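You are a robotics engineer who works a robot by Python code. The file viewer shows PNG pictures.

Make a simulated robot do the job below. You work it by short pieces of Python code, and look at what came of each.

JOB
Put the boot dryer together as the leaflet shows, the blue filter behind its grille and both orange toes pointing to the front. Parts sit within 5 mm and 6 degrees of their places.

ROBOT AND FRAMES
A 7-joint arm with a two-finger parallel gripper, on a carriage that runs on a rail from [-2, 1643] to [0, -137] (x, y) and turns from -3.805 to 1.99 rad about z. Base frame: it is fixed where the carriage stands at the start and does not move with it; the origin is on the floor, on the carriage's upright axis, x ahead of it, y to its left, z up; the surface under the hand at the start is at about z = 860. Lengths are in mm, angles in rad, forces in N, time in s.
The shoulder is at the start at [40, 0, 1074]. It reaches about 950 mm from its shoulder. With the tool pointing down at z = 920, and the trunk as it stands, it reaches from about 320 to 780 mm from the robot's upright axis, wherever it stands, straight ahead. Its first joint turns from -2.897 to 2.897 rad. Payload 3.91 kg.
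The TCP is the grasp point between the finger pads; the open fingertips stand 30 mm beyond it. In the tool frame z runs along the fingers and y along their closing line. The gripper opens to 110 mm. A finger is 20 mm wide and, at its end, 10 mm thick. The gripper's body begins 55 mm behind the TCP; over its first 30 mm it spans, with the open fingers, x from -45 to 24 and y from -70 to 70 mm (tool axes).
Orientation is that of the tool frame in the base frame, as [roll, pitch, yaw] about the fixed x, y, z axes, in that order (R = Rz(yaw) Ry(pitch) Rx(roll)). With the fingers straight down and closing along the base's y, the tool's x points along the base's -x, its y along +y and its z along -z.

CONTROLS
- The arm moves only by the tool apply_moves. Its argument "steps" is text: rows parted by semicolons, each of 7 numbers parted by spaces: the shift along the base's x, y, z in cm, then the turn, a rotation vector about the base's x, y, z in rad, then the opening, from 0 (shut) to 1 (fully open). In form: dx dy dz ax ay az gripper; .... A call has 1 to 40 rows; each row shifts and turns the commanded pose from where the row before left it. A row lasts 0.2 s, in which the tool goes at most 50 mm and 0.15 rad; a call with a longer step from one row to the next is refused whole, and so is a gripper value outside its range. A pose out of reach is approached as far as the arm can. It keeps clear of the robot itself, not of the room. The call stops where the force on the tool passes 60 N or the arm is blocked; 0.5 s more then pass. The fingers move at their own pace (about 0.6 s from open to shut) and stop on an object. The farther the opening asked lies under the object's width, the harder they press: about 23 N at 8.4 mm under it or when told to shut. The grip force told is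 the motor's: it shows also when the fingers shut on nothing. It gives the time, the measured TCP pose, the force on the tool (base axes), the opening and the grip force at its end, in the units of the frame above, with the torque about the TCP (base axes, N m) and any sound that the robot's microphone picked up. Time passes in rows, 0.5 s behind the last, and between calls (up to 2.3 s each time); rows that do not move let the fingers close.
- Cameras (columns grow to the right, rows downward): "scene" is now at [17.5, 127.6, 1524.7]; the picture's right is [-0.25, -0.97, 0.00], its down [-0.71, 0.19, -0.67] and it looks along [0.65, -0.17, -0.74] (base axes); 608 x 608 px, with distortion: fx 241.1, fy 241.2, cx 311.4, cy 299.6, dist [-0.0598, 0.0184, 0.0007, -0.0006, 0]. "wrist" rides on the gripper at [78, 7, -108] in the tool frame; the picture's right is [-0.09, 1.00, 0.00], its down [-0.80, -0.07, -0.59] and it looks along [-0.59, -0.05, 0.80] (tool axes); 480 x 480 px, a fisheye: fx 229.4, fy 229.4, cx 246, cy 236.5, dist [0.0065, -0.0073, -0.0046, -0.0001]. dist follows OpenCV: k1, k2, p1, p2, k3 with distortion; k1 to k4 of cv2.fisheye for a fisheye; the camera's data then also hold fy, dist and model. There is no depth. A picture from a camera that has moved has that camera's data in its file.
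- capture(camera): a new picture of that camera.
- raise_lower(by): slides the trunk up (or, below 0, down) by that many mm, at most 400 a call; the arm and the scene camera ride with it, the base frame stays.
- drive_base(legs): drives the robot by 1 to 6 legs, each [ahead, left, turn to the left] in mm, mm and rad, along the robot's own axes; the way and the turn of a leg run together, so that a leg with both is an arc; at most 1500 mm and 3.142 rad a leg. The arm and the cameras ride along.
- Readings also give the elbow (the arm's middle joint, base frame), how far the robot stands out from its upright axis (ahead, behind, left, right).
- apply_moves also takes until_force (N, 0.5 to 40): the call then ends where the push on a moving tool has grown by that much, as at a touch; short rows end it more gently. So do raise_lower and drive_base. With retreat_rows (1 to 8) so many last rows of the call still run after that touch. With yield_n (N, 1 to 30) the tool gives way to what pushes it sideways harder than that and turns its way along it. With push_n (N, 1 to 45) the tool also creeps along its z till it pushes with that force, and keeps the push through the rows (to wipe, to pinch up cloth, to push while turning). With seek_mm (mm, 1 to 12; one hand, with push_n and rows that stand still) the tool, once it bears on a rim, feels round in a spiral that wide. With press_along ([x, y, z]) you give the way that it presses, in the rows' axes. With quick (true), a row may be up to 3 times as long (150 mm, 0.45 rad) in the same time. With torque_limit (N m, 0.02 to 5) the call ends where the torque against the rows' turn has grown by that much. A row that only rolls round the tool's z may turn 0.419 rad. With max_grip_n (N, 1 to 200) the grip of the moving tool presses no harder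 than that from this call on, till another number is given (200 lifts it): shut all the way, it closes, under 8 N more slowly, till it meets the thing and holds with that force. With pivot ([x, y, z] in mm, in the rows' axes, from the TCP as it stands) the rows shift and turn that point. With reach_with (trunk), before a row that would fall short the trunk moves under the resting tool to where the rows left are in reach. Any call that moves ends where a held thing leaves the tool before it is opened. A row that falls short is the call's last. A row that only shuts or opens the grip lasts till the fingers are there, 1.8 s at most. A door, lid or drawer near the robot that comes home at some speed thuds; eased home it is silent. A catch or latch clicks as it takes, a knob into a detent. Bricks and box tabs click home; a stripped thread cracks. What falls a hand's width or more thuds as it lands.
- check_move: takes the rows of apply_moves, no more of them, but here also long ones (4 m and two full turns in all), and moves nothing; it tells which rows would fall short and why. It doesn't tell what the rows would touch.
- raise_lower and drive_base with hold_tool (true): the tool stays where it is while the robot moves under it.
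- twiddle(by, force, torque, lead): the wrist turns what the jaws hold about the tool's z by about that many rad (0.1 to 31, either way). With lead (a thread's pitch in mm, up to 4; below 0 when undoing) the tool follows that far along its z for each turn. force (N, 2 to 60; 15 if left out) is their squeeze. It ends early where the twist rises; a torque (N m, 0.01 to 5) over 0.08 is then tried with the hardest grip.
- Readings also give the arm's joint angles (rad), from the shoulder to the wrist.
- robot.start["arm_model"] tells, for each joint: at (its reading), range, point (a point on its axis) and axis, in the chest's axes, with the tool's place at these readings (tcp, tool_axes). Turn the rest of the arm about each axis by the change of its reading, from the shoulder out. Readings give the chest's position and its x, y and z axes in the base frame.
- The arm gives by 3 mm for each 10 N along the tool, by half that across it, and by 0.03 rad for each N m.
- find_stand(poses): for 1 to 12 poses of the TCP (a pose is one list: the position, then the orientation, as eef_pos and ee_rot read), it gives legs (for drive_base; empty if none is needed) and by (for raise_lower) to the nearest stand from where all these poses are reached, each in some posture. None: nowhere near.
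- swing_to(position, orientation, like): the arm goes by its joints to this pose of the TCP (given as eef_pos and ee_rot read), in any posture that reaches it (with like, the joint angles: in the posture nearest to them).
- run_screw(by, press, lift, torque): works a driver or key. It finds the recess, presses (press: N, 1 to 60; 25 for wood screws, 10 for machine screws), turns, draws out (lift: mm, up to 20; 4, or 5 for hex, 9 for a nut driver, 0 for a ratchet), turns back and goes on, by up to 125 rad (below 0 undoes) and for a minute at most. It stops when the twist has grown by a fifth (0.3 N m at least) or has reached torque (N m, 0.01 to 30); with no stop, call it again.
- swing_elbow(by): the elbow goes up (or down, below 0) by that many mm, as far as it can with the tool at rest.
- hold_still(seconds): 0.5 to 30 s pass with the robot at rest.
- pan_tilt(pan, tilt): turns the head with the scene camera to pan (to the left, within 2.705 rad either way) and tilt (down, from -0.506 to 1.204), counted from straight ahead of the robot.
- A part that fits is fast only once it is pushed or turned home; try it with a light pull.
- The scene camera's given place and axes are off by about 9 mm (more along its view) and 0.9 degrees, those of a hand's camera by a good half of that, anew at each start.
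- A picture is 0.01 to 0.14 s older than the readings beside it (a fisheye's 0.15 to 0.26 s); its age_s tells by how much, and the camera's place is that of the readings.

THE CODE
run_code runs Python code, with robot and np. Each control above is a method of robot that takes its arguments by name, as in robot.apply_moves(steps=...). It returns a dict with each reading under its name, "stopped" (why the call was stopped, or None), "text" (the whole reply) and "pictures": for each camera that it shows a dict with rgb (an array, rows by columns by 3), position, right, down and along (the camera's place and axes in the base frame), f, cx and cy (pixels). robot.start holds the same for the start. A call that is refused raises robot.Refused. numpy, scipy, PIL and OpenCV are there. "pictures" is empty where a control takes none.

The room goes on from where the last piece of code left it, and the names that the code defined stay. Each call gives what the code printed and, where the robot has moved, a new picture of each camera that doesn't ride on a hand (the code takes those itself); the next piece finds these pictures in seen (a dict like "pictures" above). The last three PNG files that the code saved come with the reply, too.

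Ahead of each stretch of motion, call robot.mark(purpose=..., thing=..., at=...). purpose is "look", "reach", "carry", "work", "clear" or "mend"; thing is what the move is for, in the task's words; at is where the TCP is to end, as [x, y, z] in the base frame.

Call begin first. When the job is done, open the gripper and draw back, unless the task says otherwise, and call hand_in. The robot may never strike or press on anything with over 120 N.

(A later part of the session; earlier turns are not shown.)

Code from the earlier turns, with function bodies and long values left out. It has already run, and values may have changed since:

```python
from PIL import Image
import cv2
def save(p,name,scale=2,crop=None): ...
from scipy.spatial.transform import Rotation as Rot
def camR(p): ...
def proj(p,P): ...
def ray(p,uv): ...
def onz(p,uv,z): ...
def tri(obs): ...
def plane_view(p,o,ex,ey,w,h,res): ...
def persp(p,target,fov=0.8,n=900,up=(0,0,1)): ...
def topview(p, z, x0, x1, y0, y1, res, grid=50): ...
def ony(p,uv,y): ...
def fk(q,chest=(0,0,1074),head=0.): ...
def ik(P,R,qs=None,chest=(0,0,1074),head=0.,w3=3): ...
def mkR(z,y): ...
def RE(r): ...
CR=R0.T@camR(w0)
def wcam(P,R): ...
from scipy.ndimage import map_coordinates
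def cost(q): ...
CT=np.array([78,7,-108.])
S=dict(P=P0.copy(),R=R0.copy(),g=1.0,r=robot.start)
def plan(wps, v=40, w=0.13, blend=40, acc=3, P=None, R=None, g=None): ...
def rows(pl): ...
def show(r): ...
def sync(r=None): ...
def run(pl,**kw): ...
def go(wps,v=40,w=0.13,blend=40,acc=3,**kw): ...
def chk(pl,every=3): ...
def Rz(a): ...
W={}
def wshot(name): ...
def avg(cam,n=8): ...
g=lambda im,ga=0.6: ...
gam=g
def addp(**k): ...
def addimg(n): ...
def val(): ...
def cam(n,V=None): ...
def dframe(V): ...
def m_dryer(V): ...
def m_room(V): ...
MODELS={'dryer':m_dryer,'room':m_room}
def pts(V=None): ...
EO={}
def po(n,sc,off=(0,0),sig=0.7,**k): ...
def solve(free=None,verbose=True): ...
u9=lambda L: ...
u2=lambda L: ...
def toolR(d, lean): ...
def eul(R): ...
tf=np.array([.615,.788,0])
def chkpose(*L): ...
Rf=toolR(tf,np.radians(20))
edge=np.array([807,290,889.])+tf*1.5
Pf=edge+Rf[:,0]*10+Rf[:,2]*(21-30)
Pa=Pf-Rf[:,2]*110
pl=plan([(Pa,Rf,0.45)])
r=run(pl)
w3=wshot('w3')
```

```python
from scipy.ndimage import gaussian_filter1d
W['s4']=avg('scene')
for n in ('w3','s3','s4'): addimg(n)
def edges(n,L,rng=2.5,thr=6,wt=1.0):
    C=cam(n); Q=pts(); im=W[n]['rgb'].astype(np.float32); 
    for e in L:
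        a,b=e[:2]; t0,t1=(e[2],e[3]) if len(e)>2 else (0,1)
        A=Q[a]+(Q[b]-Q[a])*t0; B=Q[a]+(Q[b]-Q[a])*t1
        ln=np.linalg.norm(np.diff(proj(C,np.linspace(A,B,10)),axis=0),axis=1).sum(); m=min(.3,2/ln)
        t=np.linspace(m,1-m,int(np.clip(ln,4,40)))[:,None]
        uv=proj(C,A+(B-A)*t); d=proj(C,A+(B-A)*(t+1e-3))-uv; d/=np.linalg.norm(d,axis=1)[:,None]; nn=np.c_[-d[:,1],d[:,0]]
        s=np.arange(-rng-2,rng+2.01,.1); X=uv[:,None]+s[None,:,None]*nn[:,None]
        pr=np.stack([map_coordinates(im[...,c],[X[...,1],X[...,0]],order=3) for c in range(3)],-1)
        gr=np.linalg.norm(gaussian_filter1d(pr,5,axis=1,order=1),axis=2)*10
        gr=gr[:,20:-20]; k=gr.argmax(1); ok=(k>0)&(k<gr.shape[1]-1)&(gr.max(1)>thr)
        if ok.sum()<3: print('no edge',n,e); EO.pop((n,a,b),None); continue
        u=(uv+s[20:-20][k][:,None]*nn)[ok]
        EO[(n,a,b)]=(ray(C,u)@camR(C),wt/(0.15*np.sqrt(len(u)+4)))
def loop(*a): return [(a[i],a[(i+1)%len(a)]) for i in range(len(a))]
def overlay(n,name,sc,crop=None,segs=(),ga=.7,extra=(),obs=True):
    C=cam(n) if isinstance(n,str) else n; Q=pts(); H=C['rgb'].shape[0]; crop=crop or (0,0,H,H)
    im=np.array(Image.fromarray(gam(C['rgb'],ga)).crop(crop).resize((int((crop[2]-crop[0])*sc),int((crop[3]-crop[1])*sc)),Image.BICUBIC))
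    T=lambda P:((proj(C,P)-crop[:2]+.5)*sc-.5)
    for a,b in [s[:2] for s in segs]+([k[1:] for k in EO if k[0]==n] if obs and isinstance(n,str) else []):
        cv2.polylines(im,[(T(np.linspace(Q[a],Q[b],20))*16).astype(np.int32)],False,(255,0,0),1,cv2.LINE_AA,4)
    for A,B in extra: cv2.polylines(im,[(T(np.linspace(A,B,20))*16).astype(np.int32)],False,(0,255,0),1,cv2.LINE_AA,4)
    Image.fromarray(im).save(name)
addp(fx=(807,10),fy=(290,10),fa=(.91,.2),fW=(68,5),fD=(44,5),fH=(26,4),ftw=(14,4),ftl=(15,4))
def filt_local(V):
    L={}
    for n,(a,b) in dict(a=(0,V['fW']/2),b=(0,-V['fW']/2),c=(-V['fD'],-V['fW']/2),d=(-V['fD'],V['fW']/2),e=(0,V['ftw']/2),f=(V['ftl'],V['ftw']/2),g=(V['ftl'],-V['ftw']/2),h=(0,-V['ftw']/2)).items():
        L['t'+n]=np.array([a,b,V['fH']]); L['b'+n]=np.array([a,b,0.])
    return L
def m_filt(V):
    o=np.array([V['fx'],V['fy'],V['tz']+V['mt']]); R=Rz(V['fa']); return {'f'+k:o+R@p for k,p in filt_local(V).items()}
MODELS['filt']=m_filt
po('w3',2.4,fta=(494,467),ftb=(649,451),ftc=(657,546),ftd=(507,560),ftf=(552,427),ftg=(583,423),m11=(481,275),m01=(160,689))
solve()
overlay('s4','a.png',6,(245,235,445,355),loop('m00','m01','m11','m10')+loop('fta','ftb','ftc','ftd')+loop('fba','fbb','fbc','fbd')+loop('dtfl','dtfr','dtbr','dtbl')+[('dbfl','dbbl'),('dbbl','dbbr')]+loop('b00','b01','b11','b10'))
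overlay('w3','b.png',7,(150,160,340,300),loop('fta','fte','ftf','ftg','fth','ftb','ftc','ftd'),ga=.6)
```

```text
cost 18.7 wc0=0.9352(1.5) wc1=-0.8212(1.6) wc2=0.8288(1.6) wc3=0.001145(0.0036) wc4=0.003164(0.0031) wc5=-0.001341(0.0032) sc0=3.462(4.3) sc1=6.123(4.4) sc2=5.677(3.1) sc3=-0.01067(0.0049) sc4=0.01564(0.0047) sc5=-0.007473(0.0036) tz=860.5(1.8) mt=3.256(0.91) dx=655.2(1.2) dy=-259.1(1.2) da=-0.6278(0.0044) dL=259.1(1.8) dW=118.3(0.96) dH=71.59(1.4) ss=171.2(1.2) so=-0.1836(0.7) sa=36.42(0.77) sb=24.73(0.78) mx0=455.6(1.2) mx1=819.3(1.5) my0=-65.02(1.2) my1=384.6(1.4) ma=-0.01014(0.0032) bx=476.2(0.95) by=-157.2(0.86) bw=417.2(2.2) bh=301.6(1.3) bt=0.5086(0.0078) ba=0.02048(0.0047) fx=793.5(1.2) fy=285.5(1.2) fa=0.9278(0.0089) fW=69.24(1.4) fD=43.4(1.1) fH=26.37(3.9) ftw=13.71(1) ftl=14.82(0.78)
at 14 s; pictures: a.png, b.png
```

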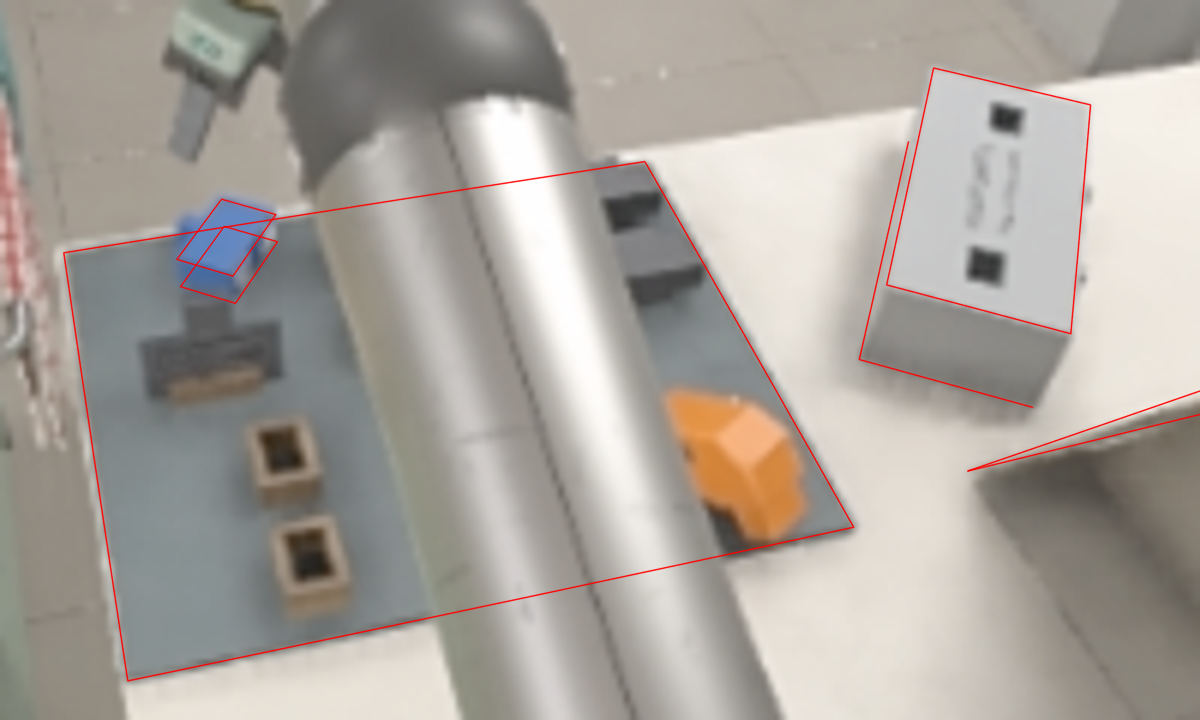

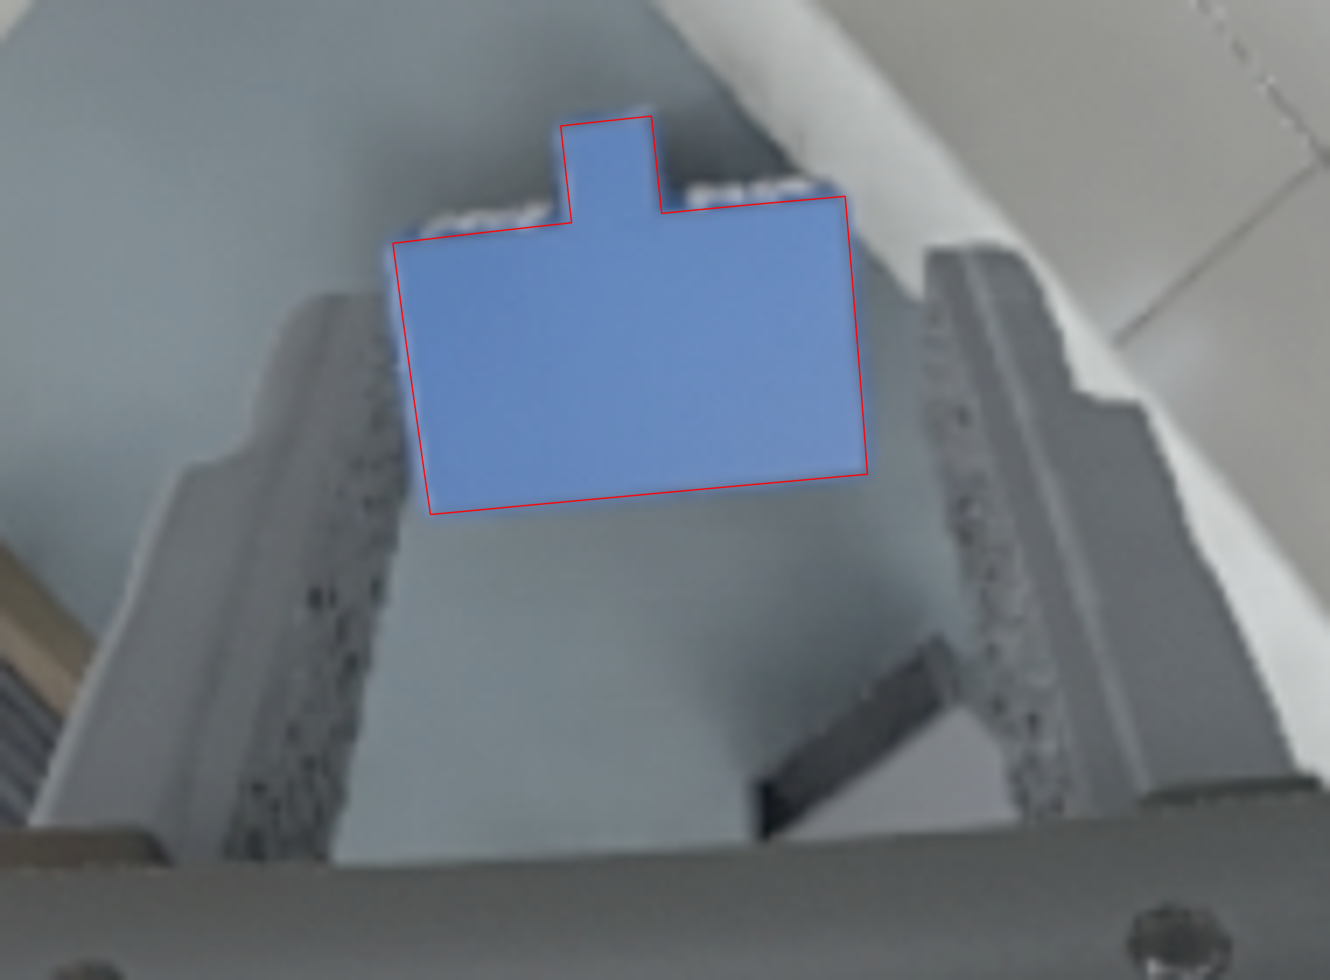

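```python
def alledges():
    edges('w3',[('ftb','ftc'),('ftc','ftd'),('fte','ftf'),('ftg','fth'),('fta','ftd',.6,1)],1.5)
    edges('w3',[('m11','m10',0,.2),('m11','m01',0,.3)],1.5)
    edges('w1',[('dtbl','dtfl'),('dtfl','dtfr'),('dtfr','dtbr',0,.7),('dtbl','dtbr',0,.7)]+loop('s1bl','s1br','s1fr','s1fl')+loop('s2bl','s2br','s2fr','s2fl')+[('m00','m10',0,.3),('b00','b01',.6,1),('b01','b11',0,.12)],1.5)
    edges('w0',[('m00','m01'),('m00','m10',0,.85),('dtfl','dtfr',0,.25),('dtbl','dtbr',0,.55),('dtfl','dbfl'),('dtfl','dtbl',0,.35)],1.5)
    edges('w2',[('b01','b11',0,.1),('b00','b01',.7,1),('b10','b11',.3,.8)],1.5)
    edges('s0',loop('dtfr','dtbr')[:1]+[('dtfl','dtbl'),('dtfl','dtfr',.65,1)],1.5)
    edges('s2',[('m00','m01'),('m00','m10',0,.85),('fta','ftd'),('ftb','ftc'),('fba','fbd'),('fth','ftb'),('fta','fba')],1.5)
    edges('s4',[('m00','m01',.6,1),('m00','m10',0,.5),('ftb','ftc'),('fth','ftb'),('dtfl','dtbl'),('dtfr','dtbr',.2,1),('dtfl','dtfr')],1.5)
po('s4',6,(245,235),s1=(985,266),s2=(1006,118),m00=(853,527),m01=(128,680))
alledges(); solve(verbose=False); alledges(); solve()
# finger check
def fing(n,w=None):
    p=W[n]; w=w or p['rd']['gripper_width']; Rn=camR(p)@CR.T; Pn=p['position']-Rn@CT; E=[]
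    for s in (-1,1):
        c=[[10,s*w/2,-30],[10,s*w/2,30],[-10,s*w/2,30],[-10,s*w/2,-30]]
        E+=[(Pn+Rn@c[i],Pn+Rn@c[i+1]) for i in range(3)]+[(Pn+Rn@[10,s*w/2,30],Pn+Rn@[10,s*(w/2+10),30])]
    return E
overlay('w3','b.png',7,(150,160,340,300),ga=.6,extra=fing('w3'))
overlay('w2','a.png',4.5,(90,170,400,300),ga=.6,extra=fing('w2'))
```

```text
cost 67.1 wc0=0.05096(1.1) wc1=-1.672(1.3) wc2=0.7051(1.3) wc3=0.001616(0.0027) wc4=0.008447(0.0024) wc5=-0.004796(0.0018) sc0=3.136(3) sc1=4.605(3.1) sc2=7.204(1.7) sc3=-0.01293(0.0033) sc4=0.01573(0.0032) sc5=-0.00915(0.0019) tz=860.7(1.7) mt=3.103(0.85) dx=655.1(0.85) dy=-257.6(0.82) da=-0.6231(0.0025) dL=260.3(1) dW=119.6(0.49) dH=71.4(0.99) ss=170.7(0.72) so=0.2008(0.23) sa=36.94(0.3) sb=24.9(0.27) mx0=452.9(0.76) mx1=819.5(0.93) my0=-66.04(0.62) my1=385.8(1.1) ma=-0.008765(0.002) bx=476.3(0.87) by=-155.6(0.65) bw=418.6(1.7) bh=301.1(0.97) bt=0.512(0.0049) ba=0.02668(0.0034) fx=794.1(0.88) fy=286.6(0.97) fa=0.929(0.0047) fW=70(0.58) fD=43.39(0.66) fH=27.66(1.3) ftw=14.21(0.28) ftl=14.52(0.72)
  res ('w1', 'm00') [-0.2  2. ]
  res ('w2', 'b00') [-2.   0.1]
  res ('s0', 'b00') [-1.6  0.4]
  res ('w3', 'm01') [-2.4 -0.4]
at 14 s; pictures: b.png, a.png
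```

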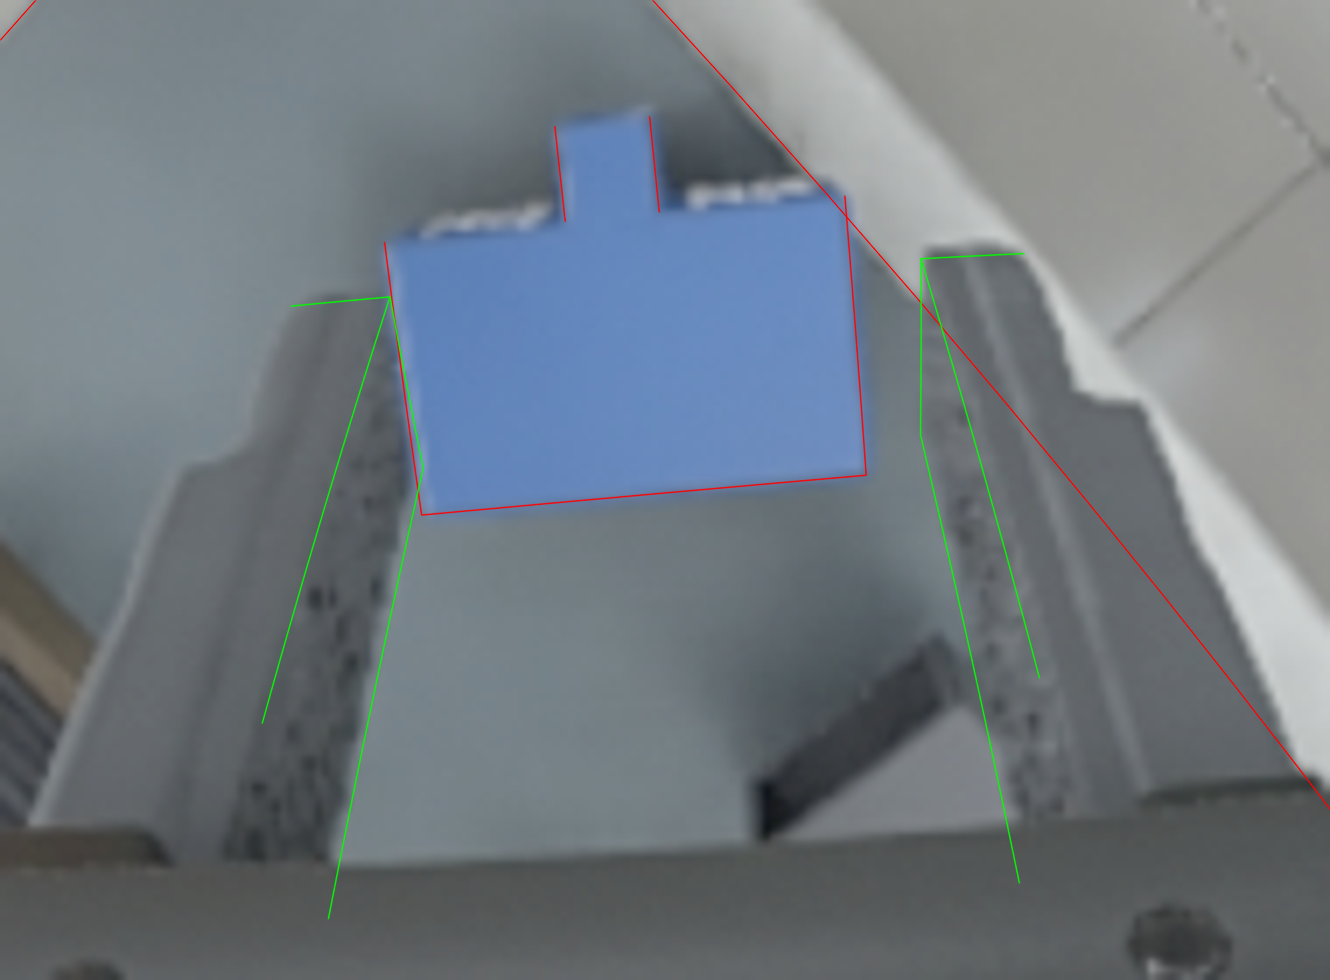

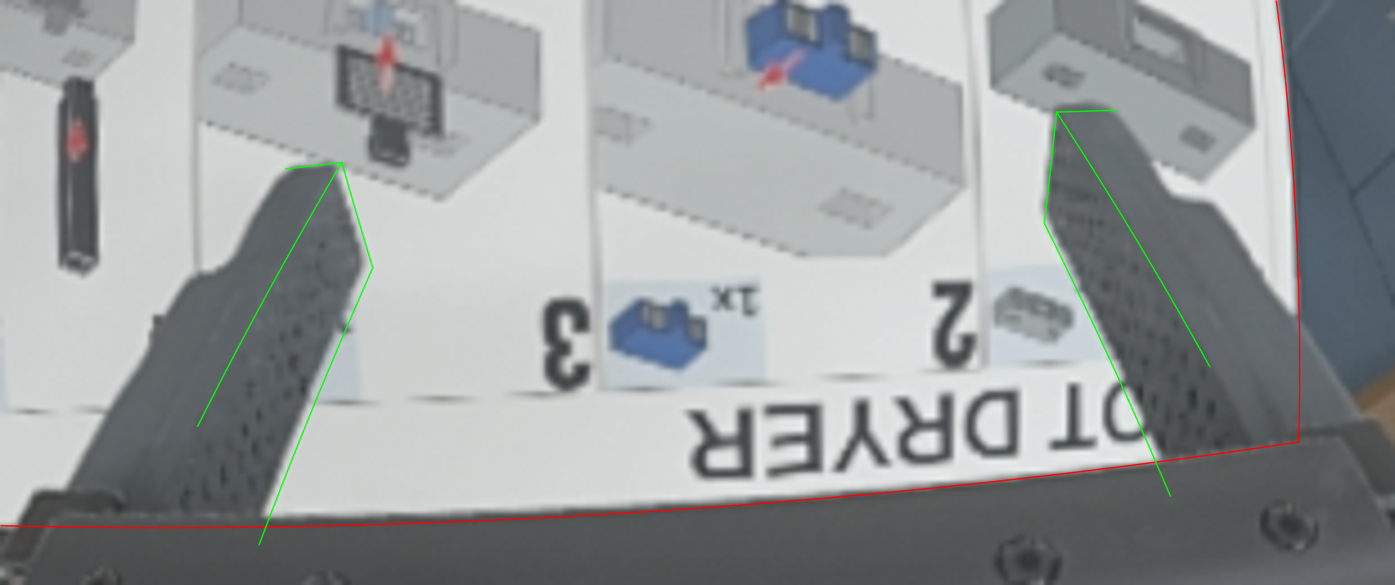

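```python
V=val(); tf=np.array([np.cos(V['fa']),np.sin(V['fa']),0])
for l in (10,12,14,16):
    R=toolR(tf,np.radians(l)); edge=np.array([V['fx'],V['fy'],V['tz']+V['mt']+V['fH']])+tf*2.5
    P=edge+R[:,0]*10+R[:,2]*(22-30)
    print(l,P,P-205*R[:,2],chkpose((P-50*R[:,2],R),(P,R)),ik(P,R,S['r']['joint angles'],S['r']['chest position']))
```

```text
10 [800.69 295.35 901.09] [ 779.38  266.83 1102.98] every row is in reach (array([-0.05,  1.44, -0.01,  0.37,  0.15,  1.22,  2.21]), np.float64(0.002914518237795783))
12 [800.48 295.07 901.38] [ 774.97  260.93 1101.9 ] every row is in reach (array([-0.04,  1.39, -0.01,  0.48,  0.19,  1.14,  2.18]), np.float64(0.0013749774429462683))
14 [800.27 294.79 901.66] [ 770.58  255.07 1100.57] every row is in reach (array([-0.03,  1.35, -0.01,  0.56,  0.22,  1.09,  2.15]), np.float64(0.0008532775302254835))
16 [800.06 294.5  901.92] [ 766.23  249.24 1098.98] every row is in reach (array([-0.02,  1.32, -0.01,  0.62,  0.26,  1.04,  2.12]), np.float64(0.0005642967585167085))
at 14 s; pictures: scene
```

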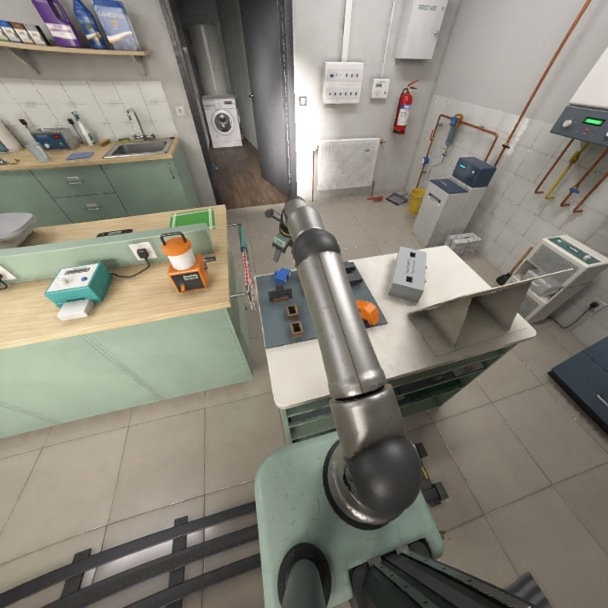

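```python
Rf=toolR(tf,np.radians(14)); Pf=edge+Rf[:,0]*10+Rf[:,2]*(22-30)
robot.mark(purpose='reach',thing='blue filter',at=Pf.tolist())
r=go([(Pf-30*Rf[:,2],Rf,0.33)],v=25)
w4=wshot('w4'); addimg('w4')
overlay('w4','b.png',6,(140,150,350,310),loop('fta','fte','ftf','ftg','fth','ftb','ftc','ftd'),ga=.6,extra=fing('w4'))
```

```text
t 15.3 pos [795.9, 287.3, 931.5] err [-0.03 -1.68  0.73] rerr [0.3 0.2 0.1] F [0.3, -0.3, 0.3] T [-0.02, 0.03, -0.03] w 35.7 0.0 
 q [-0.094, 1.286, -0.253, 0.628, 0.487, 1.122, 2.061] elb [412.5, 259.8, 1210.0] chest [0.6, 233.8, 1138.0] stop None
  | joints allow a turn about the tool's z of: [1.047, -5.411]
at 15 s; pictures: scene, b.png
```

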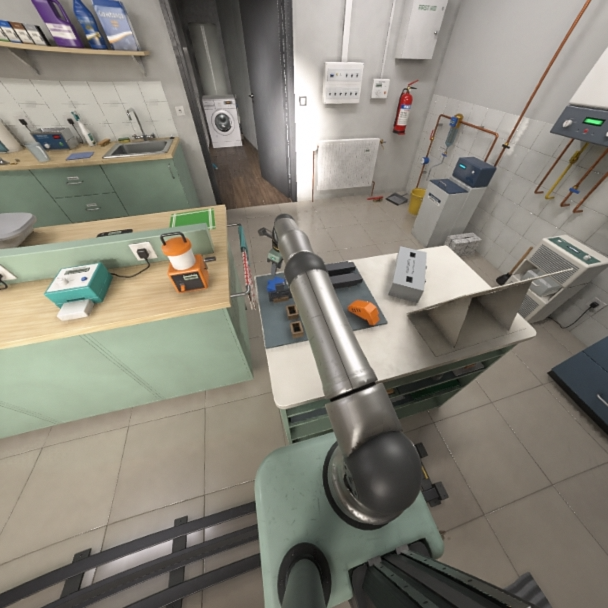

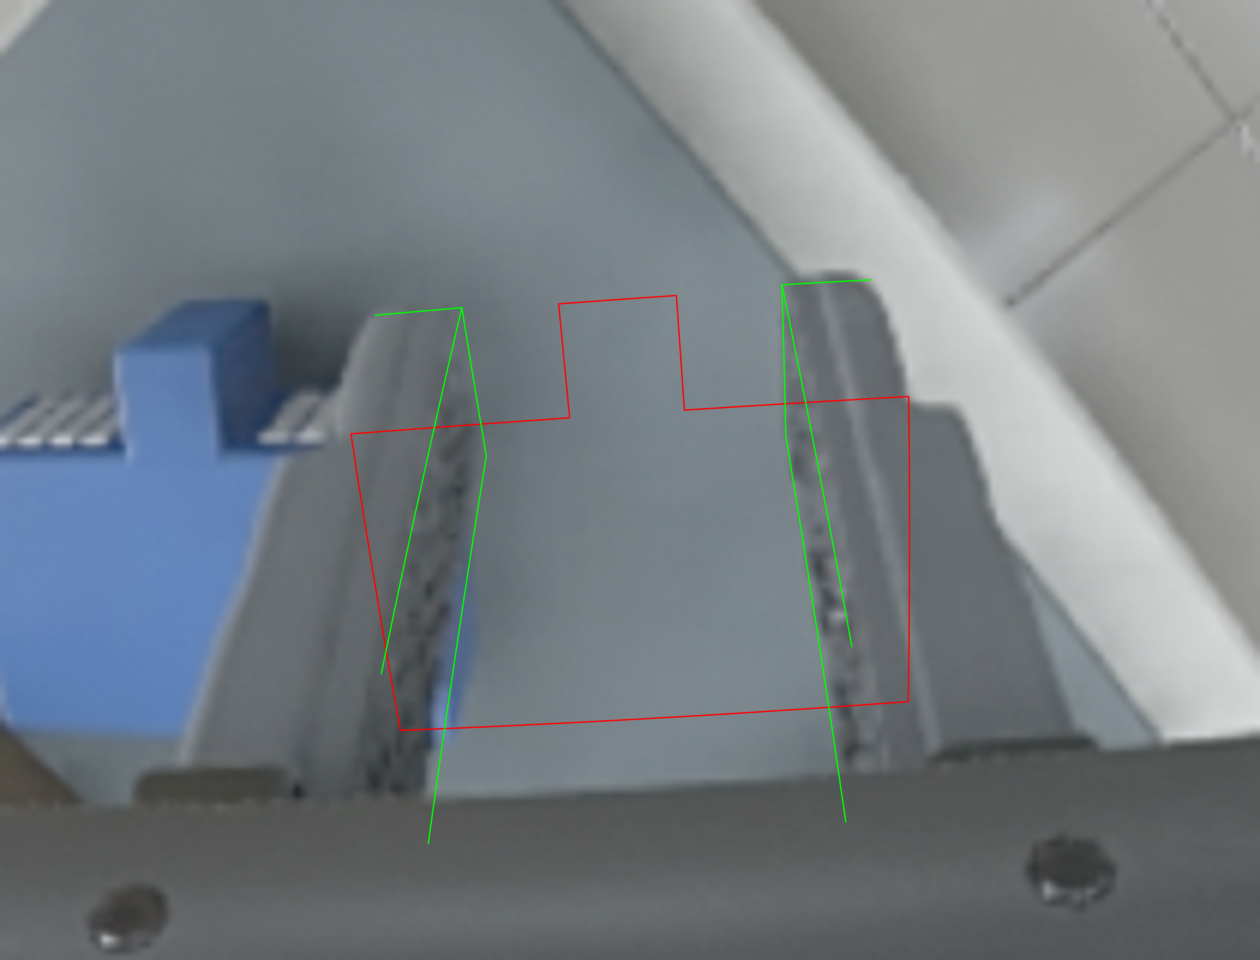

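```python
w4b=avg('wrist',3); print(np.abs(w4b['rgb'].astype(int)-w4['rgb']).max())
overlay('w4','a.png',2.4,None,loop('m00','m01','m11','m10'),ga=.7)
overlay('w4','b.png',7,(80,170,260,310),ga=.7)
W['s5']=avg('scene'); addimg('s5')
overlay('s5','c.png',6,(245,235,445,355),loop('m00','m01','m11','m10')+loop('fta','ftb','ftc','ftd')+loop('dtfl','dtfr','dtbr','dtbl'))
```

```text
8
at 15 s; pictures: a.png, b.png, c.png
```

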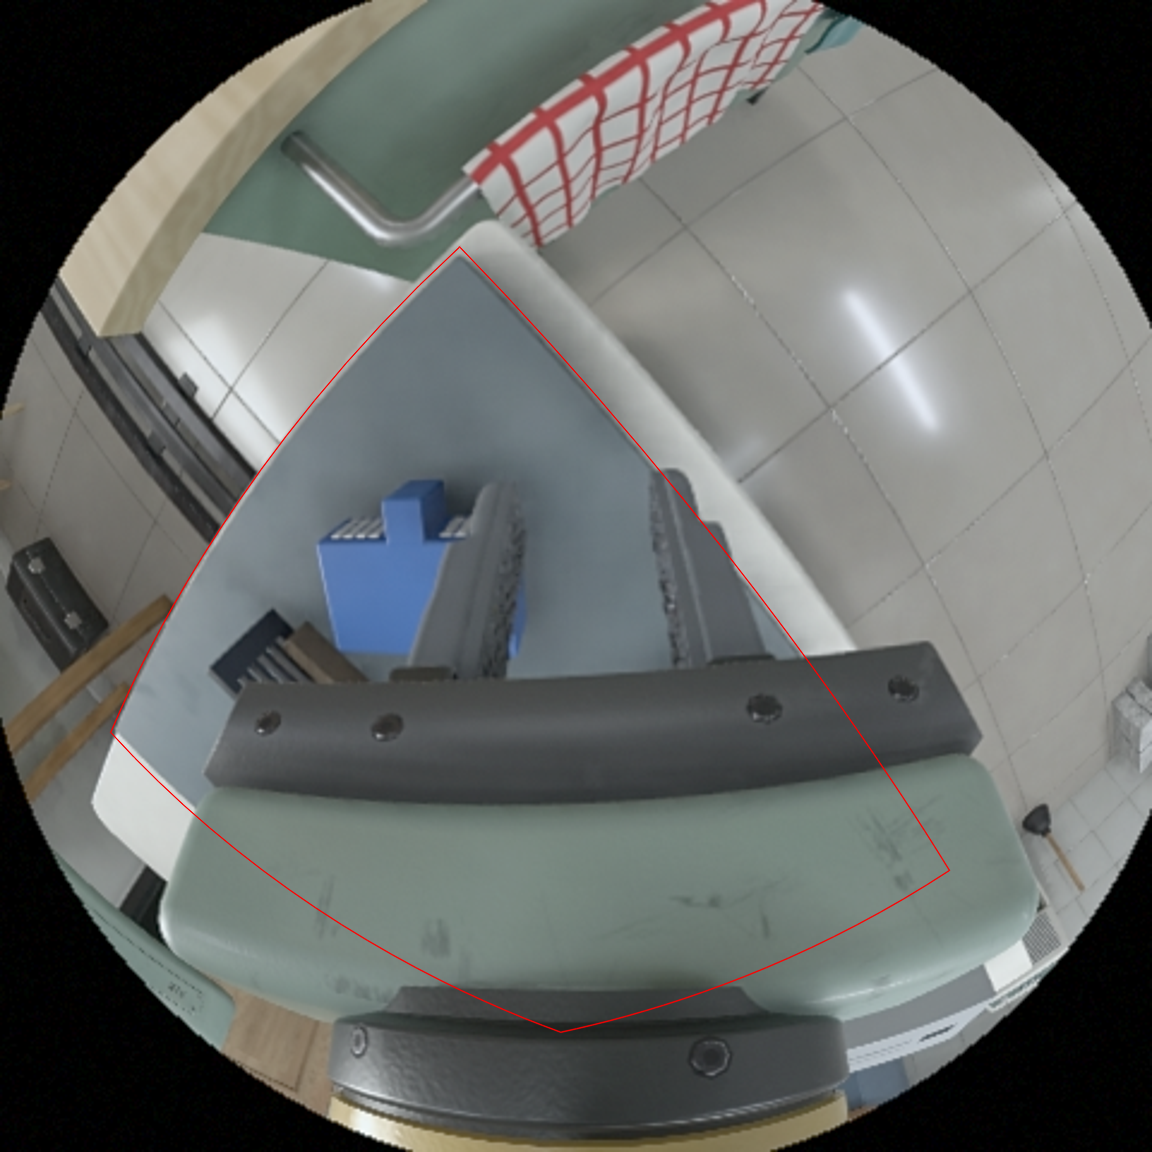

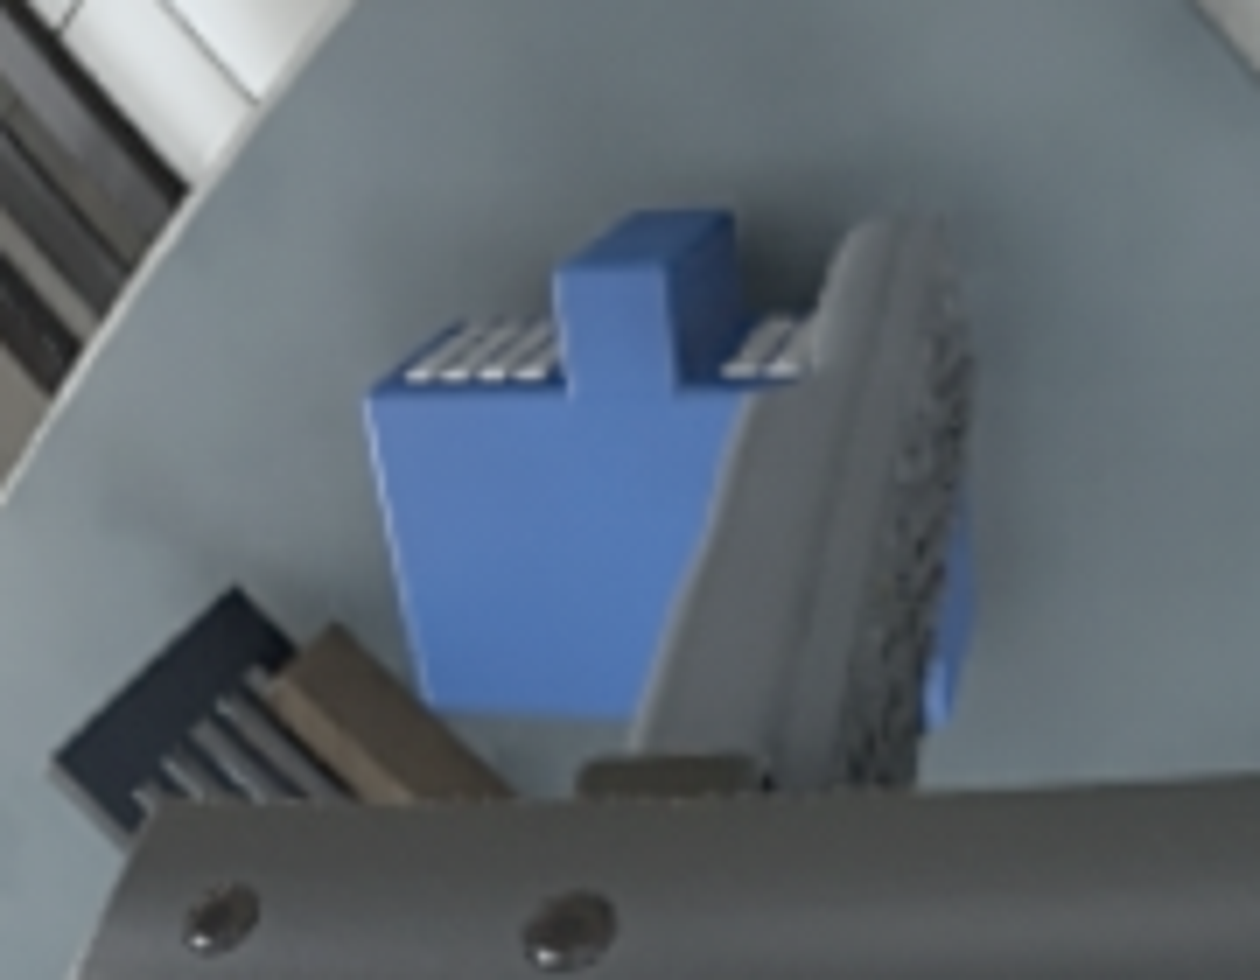

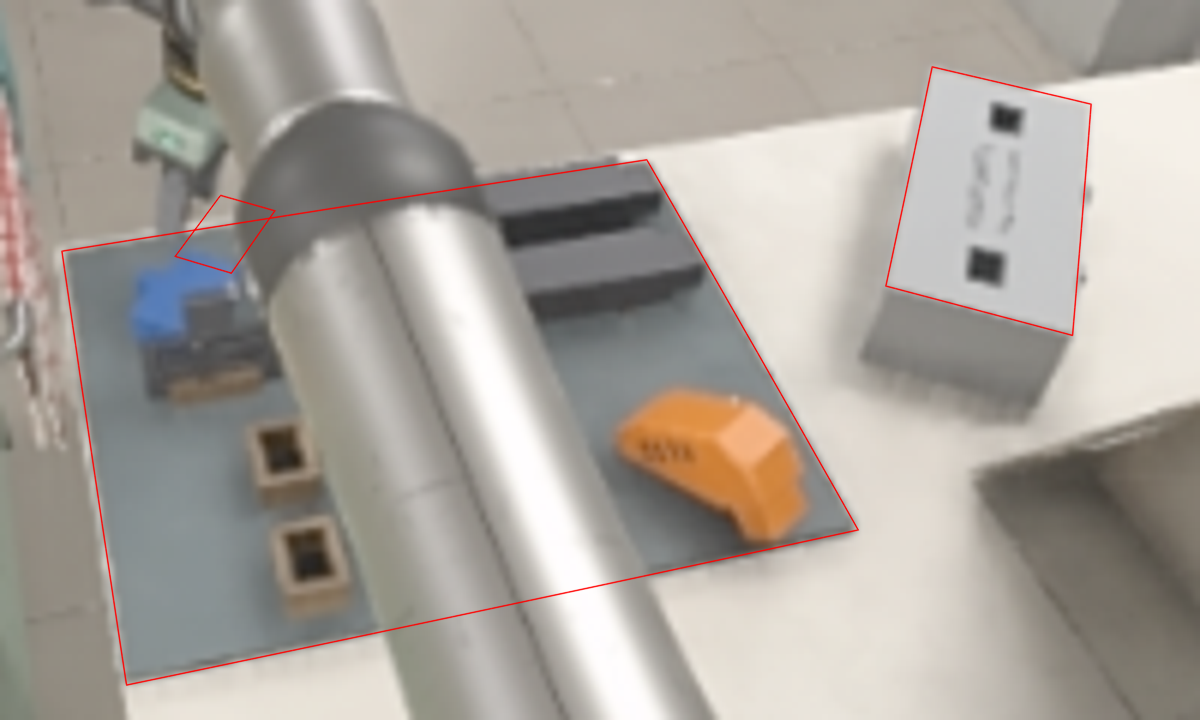

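```python
r=robot.capture(camera='wrist'); print(r['text'], r['pictures']['wrist']['position'], w4['position'])
addp(gx=(745,20),gy=(320,20),ga=(.9,.2))
def m_filt2(V):
    o=np.array([V['gx'],V['gy'],V['tz']+V['mt']]); R=Rz(V['ga']); return {'g'+k:o+R@p for k,p in filt_local(V).items()}
MODELS['filt2']=m_filt2
po('w4',7,(80,170),gta=(367,395),gte=(570,398),gtf=(556,267),gtg=(664,264),gth=(679,396),gtd=(428,709),gtc=(946,727),gbf=(638,211),gbg=(733,211),gba=(462,320))
po('w4',2.4,m11=(459,255))
solve(verbose=False)
edges('w4',[('gta','gte'),('gtd','gtc',0,.4),('gbf','gbg'),('gtf','gbf'),('gtg','gth'),('gtf','gtg'),('m11','m10',0,.18),('m11','m01',0,.4)],1.5)
solve()
overlay('w4','b.png',7,(80,170,260,310),loop('gta','gtb','gtc','gtd'),ga=.7)
overlay('w3','a.png',8,(100,200,230,300),ga=.5)
```

```text
taken [ 831.1  321.9 1054.5] [ 831.1  321.9 1054.5]
cost 87.5 wc0=0.808(1) wc1=-1.955(1.3) wc2=-0.06614(1.2) wc3=-0.0008306(0.0025) wc4=0.00654(0.0023) wc5=-0.004984(0.0016) sc0=2.501(2.9) sc1=4.254(3.1) sc2=8.109(1.6) sc3=-0.01286(0.0032) sc4=0.01692(0.0031) sc5=-0.008946(0.0016) tz=860.9(1.6) mt=3.107(0.84) dx=655.2(0.84) dy=-258(0.79) da=-0.624(0.0024) dL=260.1(1) dW=119.7(0.48) dH=71.45(0.98) ss=170.6(0.71) so=0.2484(0.23) sa=36.92(0.3) sb=24.9(0.27) mx0=453.3(0.7) mx1=819.1(0.8) my0=-66.39(0.58) my1=384.9(0.95) ma=-0.009393(0.0019) bx=476.5(0.87) by=-155.7(0.65) bw=418.9(1.6) bh=301.4(0.96) bt=0.5096(0.0048) ba=0.02515(0.0033) fx=793.9(0.78) fy=285.5(0.87) fa=0.9275(0.0051) fW=69.58(0.46) fD=42.91(0.38) fH=28.01(0.58) ftw=13.49(0.24) ftl=14.35(0.26) gx=746.2(0.77) gy=321.7(0.88) ga=0.8587(0.0066)
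  res ('w1', 'm00') [-0.2  2. ]
  res ('w2', 'b00') [-1.9  0.1]
  res ('s0', 'b00') [-1.6  0.4]
  res ('w3', 'm01') [-1.9 -0.8]
  res ('w4', 'm11') [ 0.5 -1.4]
  res ('w3', 'fte', 'ftf') (np.float64(-0.48), 13)
  res ('w3', 'fta', 'ftd') (np.float64(0.46), 13)
at 15 s; pictures: b.png, a.png
```

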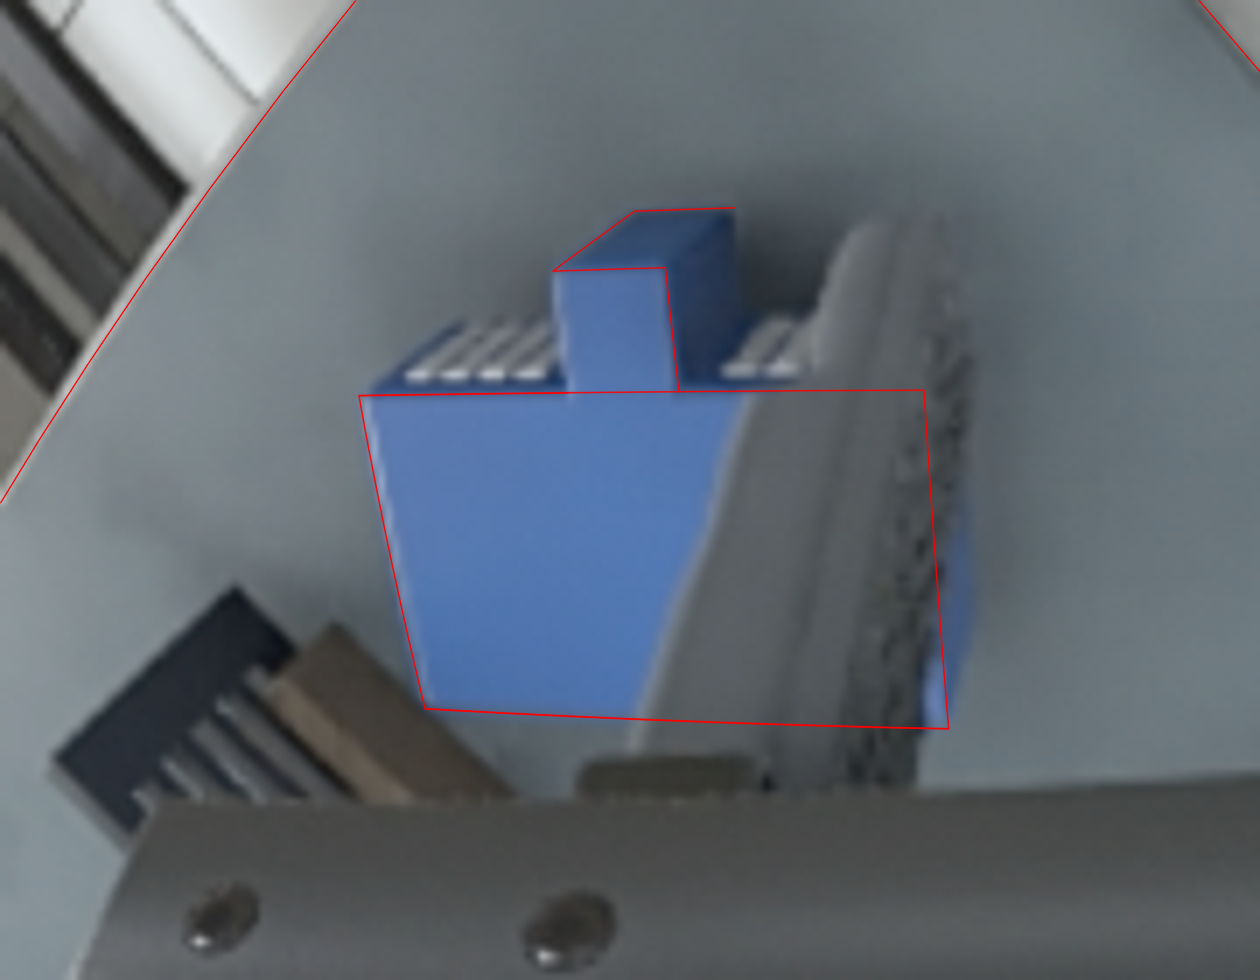

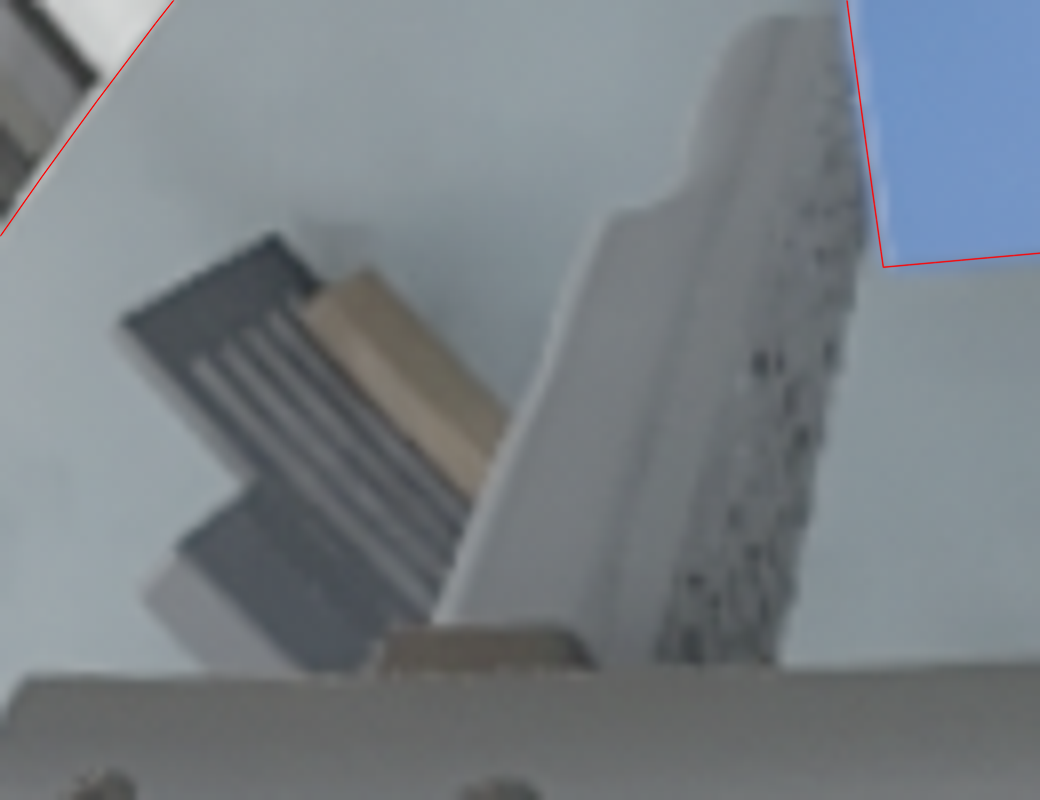

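```python
addp(rx=(665,10),ry=(305,10),rz=(865,3),ra=(0,.05),rt=(0,.05),rW=(96,6),rH=(55,8),rT=(4,1),rtw=(32,5),rth=(30,8),rtt=(12,3),rto=(0,2))
def gr_local(V):
    L={}  # x: thickness, y: width, z: up
    for i,a in (('n',-1),('f',1)):
        for j,b in (('r',-1),('l',1)):
            L['b'+i+j]=np.array([a*V['rT']/2,b*V['rW']/2,0]); L['t'+i+j]=np.array([a*V['rT']/2,b*V['rW']/2,V['rH']])
            L['u'+i+j]=np.array([V['rto']+a*V['rtt']/2,b*V['rtw']/2,V['rH']]); L['v'+i+j]=np.array([V['rto']+a*V['rtt']/2,b*V['rtw']/2,V['rH']+V['rth']])
    return L
def m_gr(V):
    o=np.array([V['rx'],V['ry'],V['rz']]); R=Rot.from_euler('yz',[V['rt'],V['ra']]).as_matrix(); return {'r'+k:o+R@p for k,p in gr_local(V).items()}
MODELS['gr']=m_gr
po('w3',8,(100,200),rbfl=(274,231),rtfl=(121,321),rvfl=(175,547),rvnl=(139,595))
po('w4',7,(80,170),rbfl=(236,586),rtfl=(55,757))
po('w0',6,(225,120),rbnr=(876,637),rbnl=(1062,622),rtnr=(927,722),rvfr=(1042,783),rvfl=(1100,773))
po('s2',9,(185,245),rtfl=(117,412),rtfr=(355,377),rbnr=(388,472),rbnl=(158,511),rvfl=(172,335),rvfr=(252,324))
solve(['r*'])
print(pts()['rvfl'])
V=val(); tf=np.array([np.cos(V['ga']),np.sin(V['ga']),0])
Rf=toolR(tf,0); Pf=np.array([V['gx'],V['gy'],V['tz']+V['mt']+6+30])+tf*(10+3.5)
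print(Pf,chkpose((Pf+[0,0,35],Rf),(Pf,Rf)))
```

```text
cost 87.6 rx=658.5(0.84) ry=299.4(0.53) rz=866.8(1.1) ra=0.01704(0.02) rt=0.01913(0.019) rW=89.37(1.1) rH=50.34(1.2) rT=4.188(0.91) rtw=26.81(1.3) rth=31.33(1.3) rtt=9.994(1.3) rto=-0.3746(1.2)
  res ('w1', 'm00') [-0.2  2. ]
  res ('w2', 'b00') [-1.9  0.1]
  res ('s0', 'b00') [-1.6  0.4]
  res ('w3', 'm01') [-1.9 -0.8]
  res ('w4', 'm11') [ 0.5 -1.4]
  res ('w0', 'rvfl') [-1.3  0.9]
  res ('w3', 'fte', 'ftf') (np.float64(-0.48), 13)
  res ('w3', 'fta', 'ftd') (np.float64(0.46), 13)
[664.42 312.94 948.4 ]
[755.01 331.9  900.03] every row is in reach
at 15 s; pictures: scene
```

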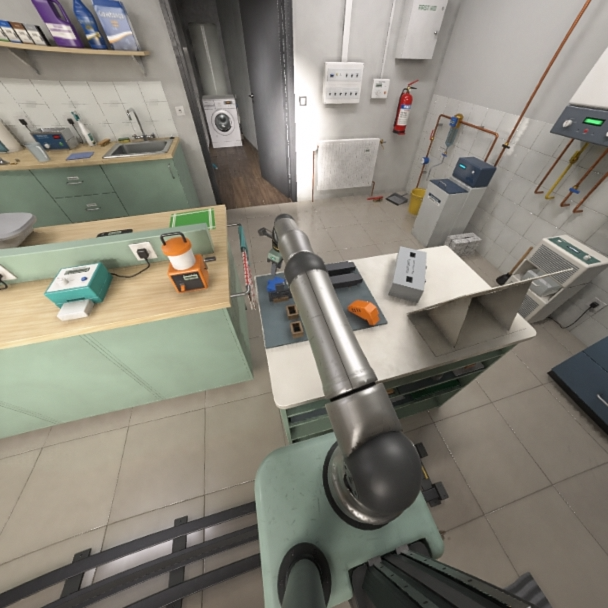

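```python
robot.mark(purpose='reach',thing='blue filter',at=Pf.tolist())
r=go([(Pf+[0,0,32],Rf,0.33)],v=20,w=.08)
w5=wshot('w5'); addimg('w5')
overlay('w5','b.png',6,(140,150,350,310),loop('gta','gte','gtf','gtg','gth','gtb','gtc','gtd')+[('gbf','gbg')],ga=.6,extra=fing('w5'))
```

```text
t 16.9 pos [756.0, 329.0, 932.8] err [ 0.99 -2.9   0.77] rerr [ 0.2 -0.2 -0.3] F [0.6, 0.0, -0.5] T [0.02, 0.03, -0.02] w 35.7 0.1 
 q [-0.255, 1.255, -0.374, 0.698, 0.379, 1.23, 2.29] elb [403.6, 313.1, 1224.7] chest [0.7, 233.7, 1138.0] stop None
  | joints allow a turn about the tool's z of: [0.698, -5.585]
at 17 s; pictures: scene, b.png
```

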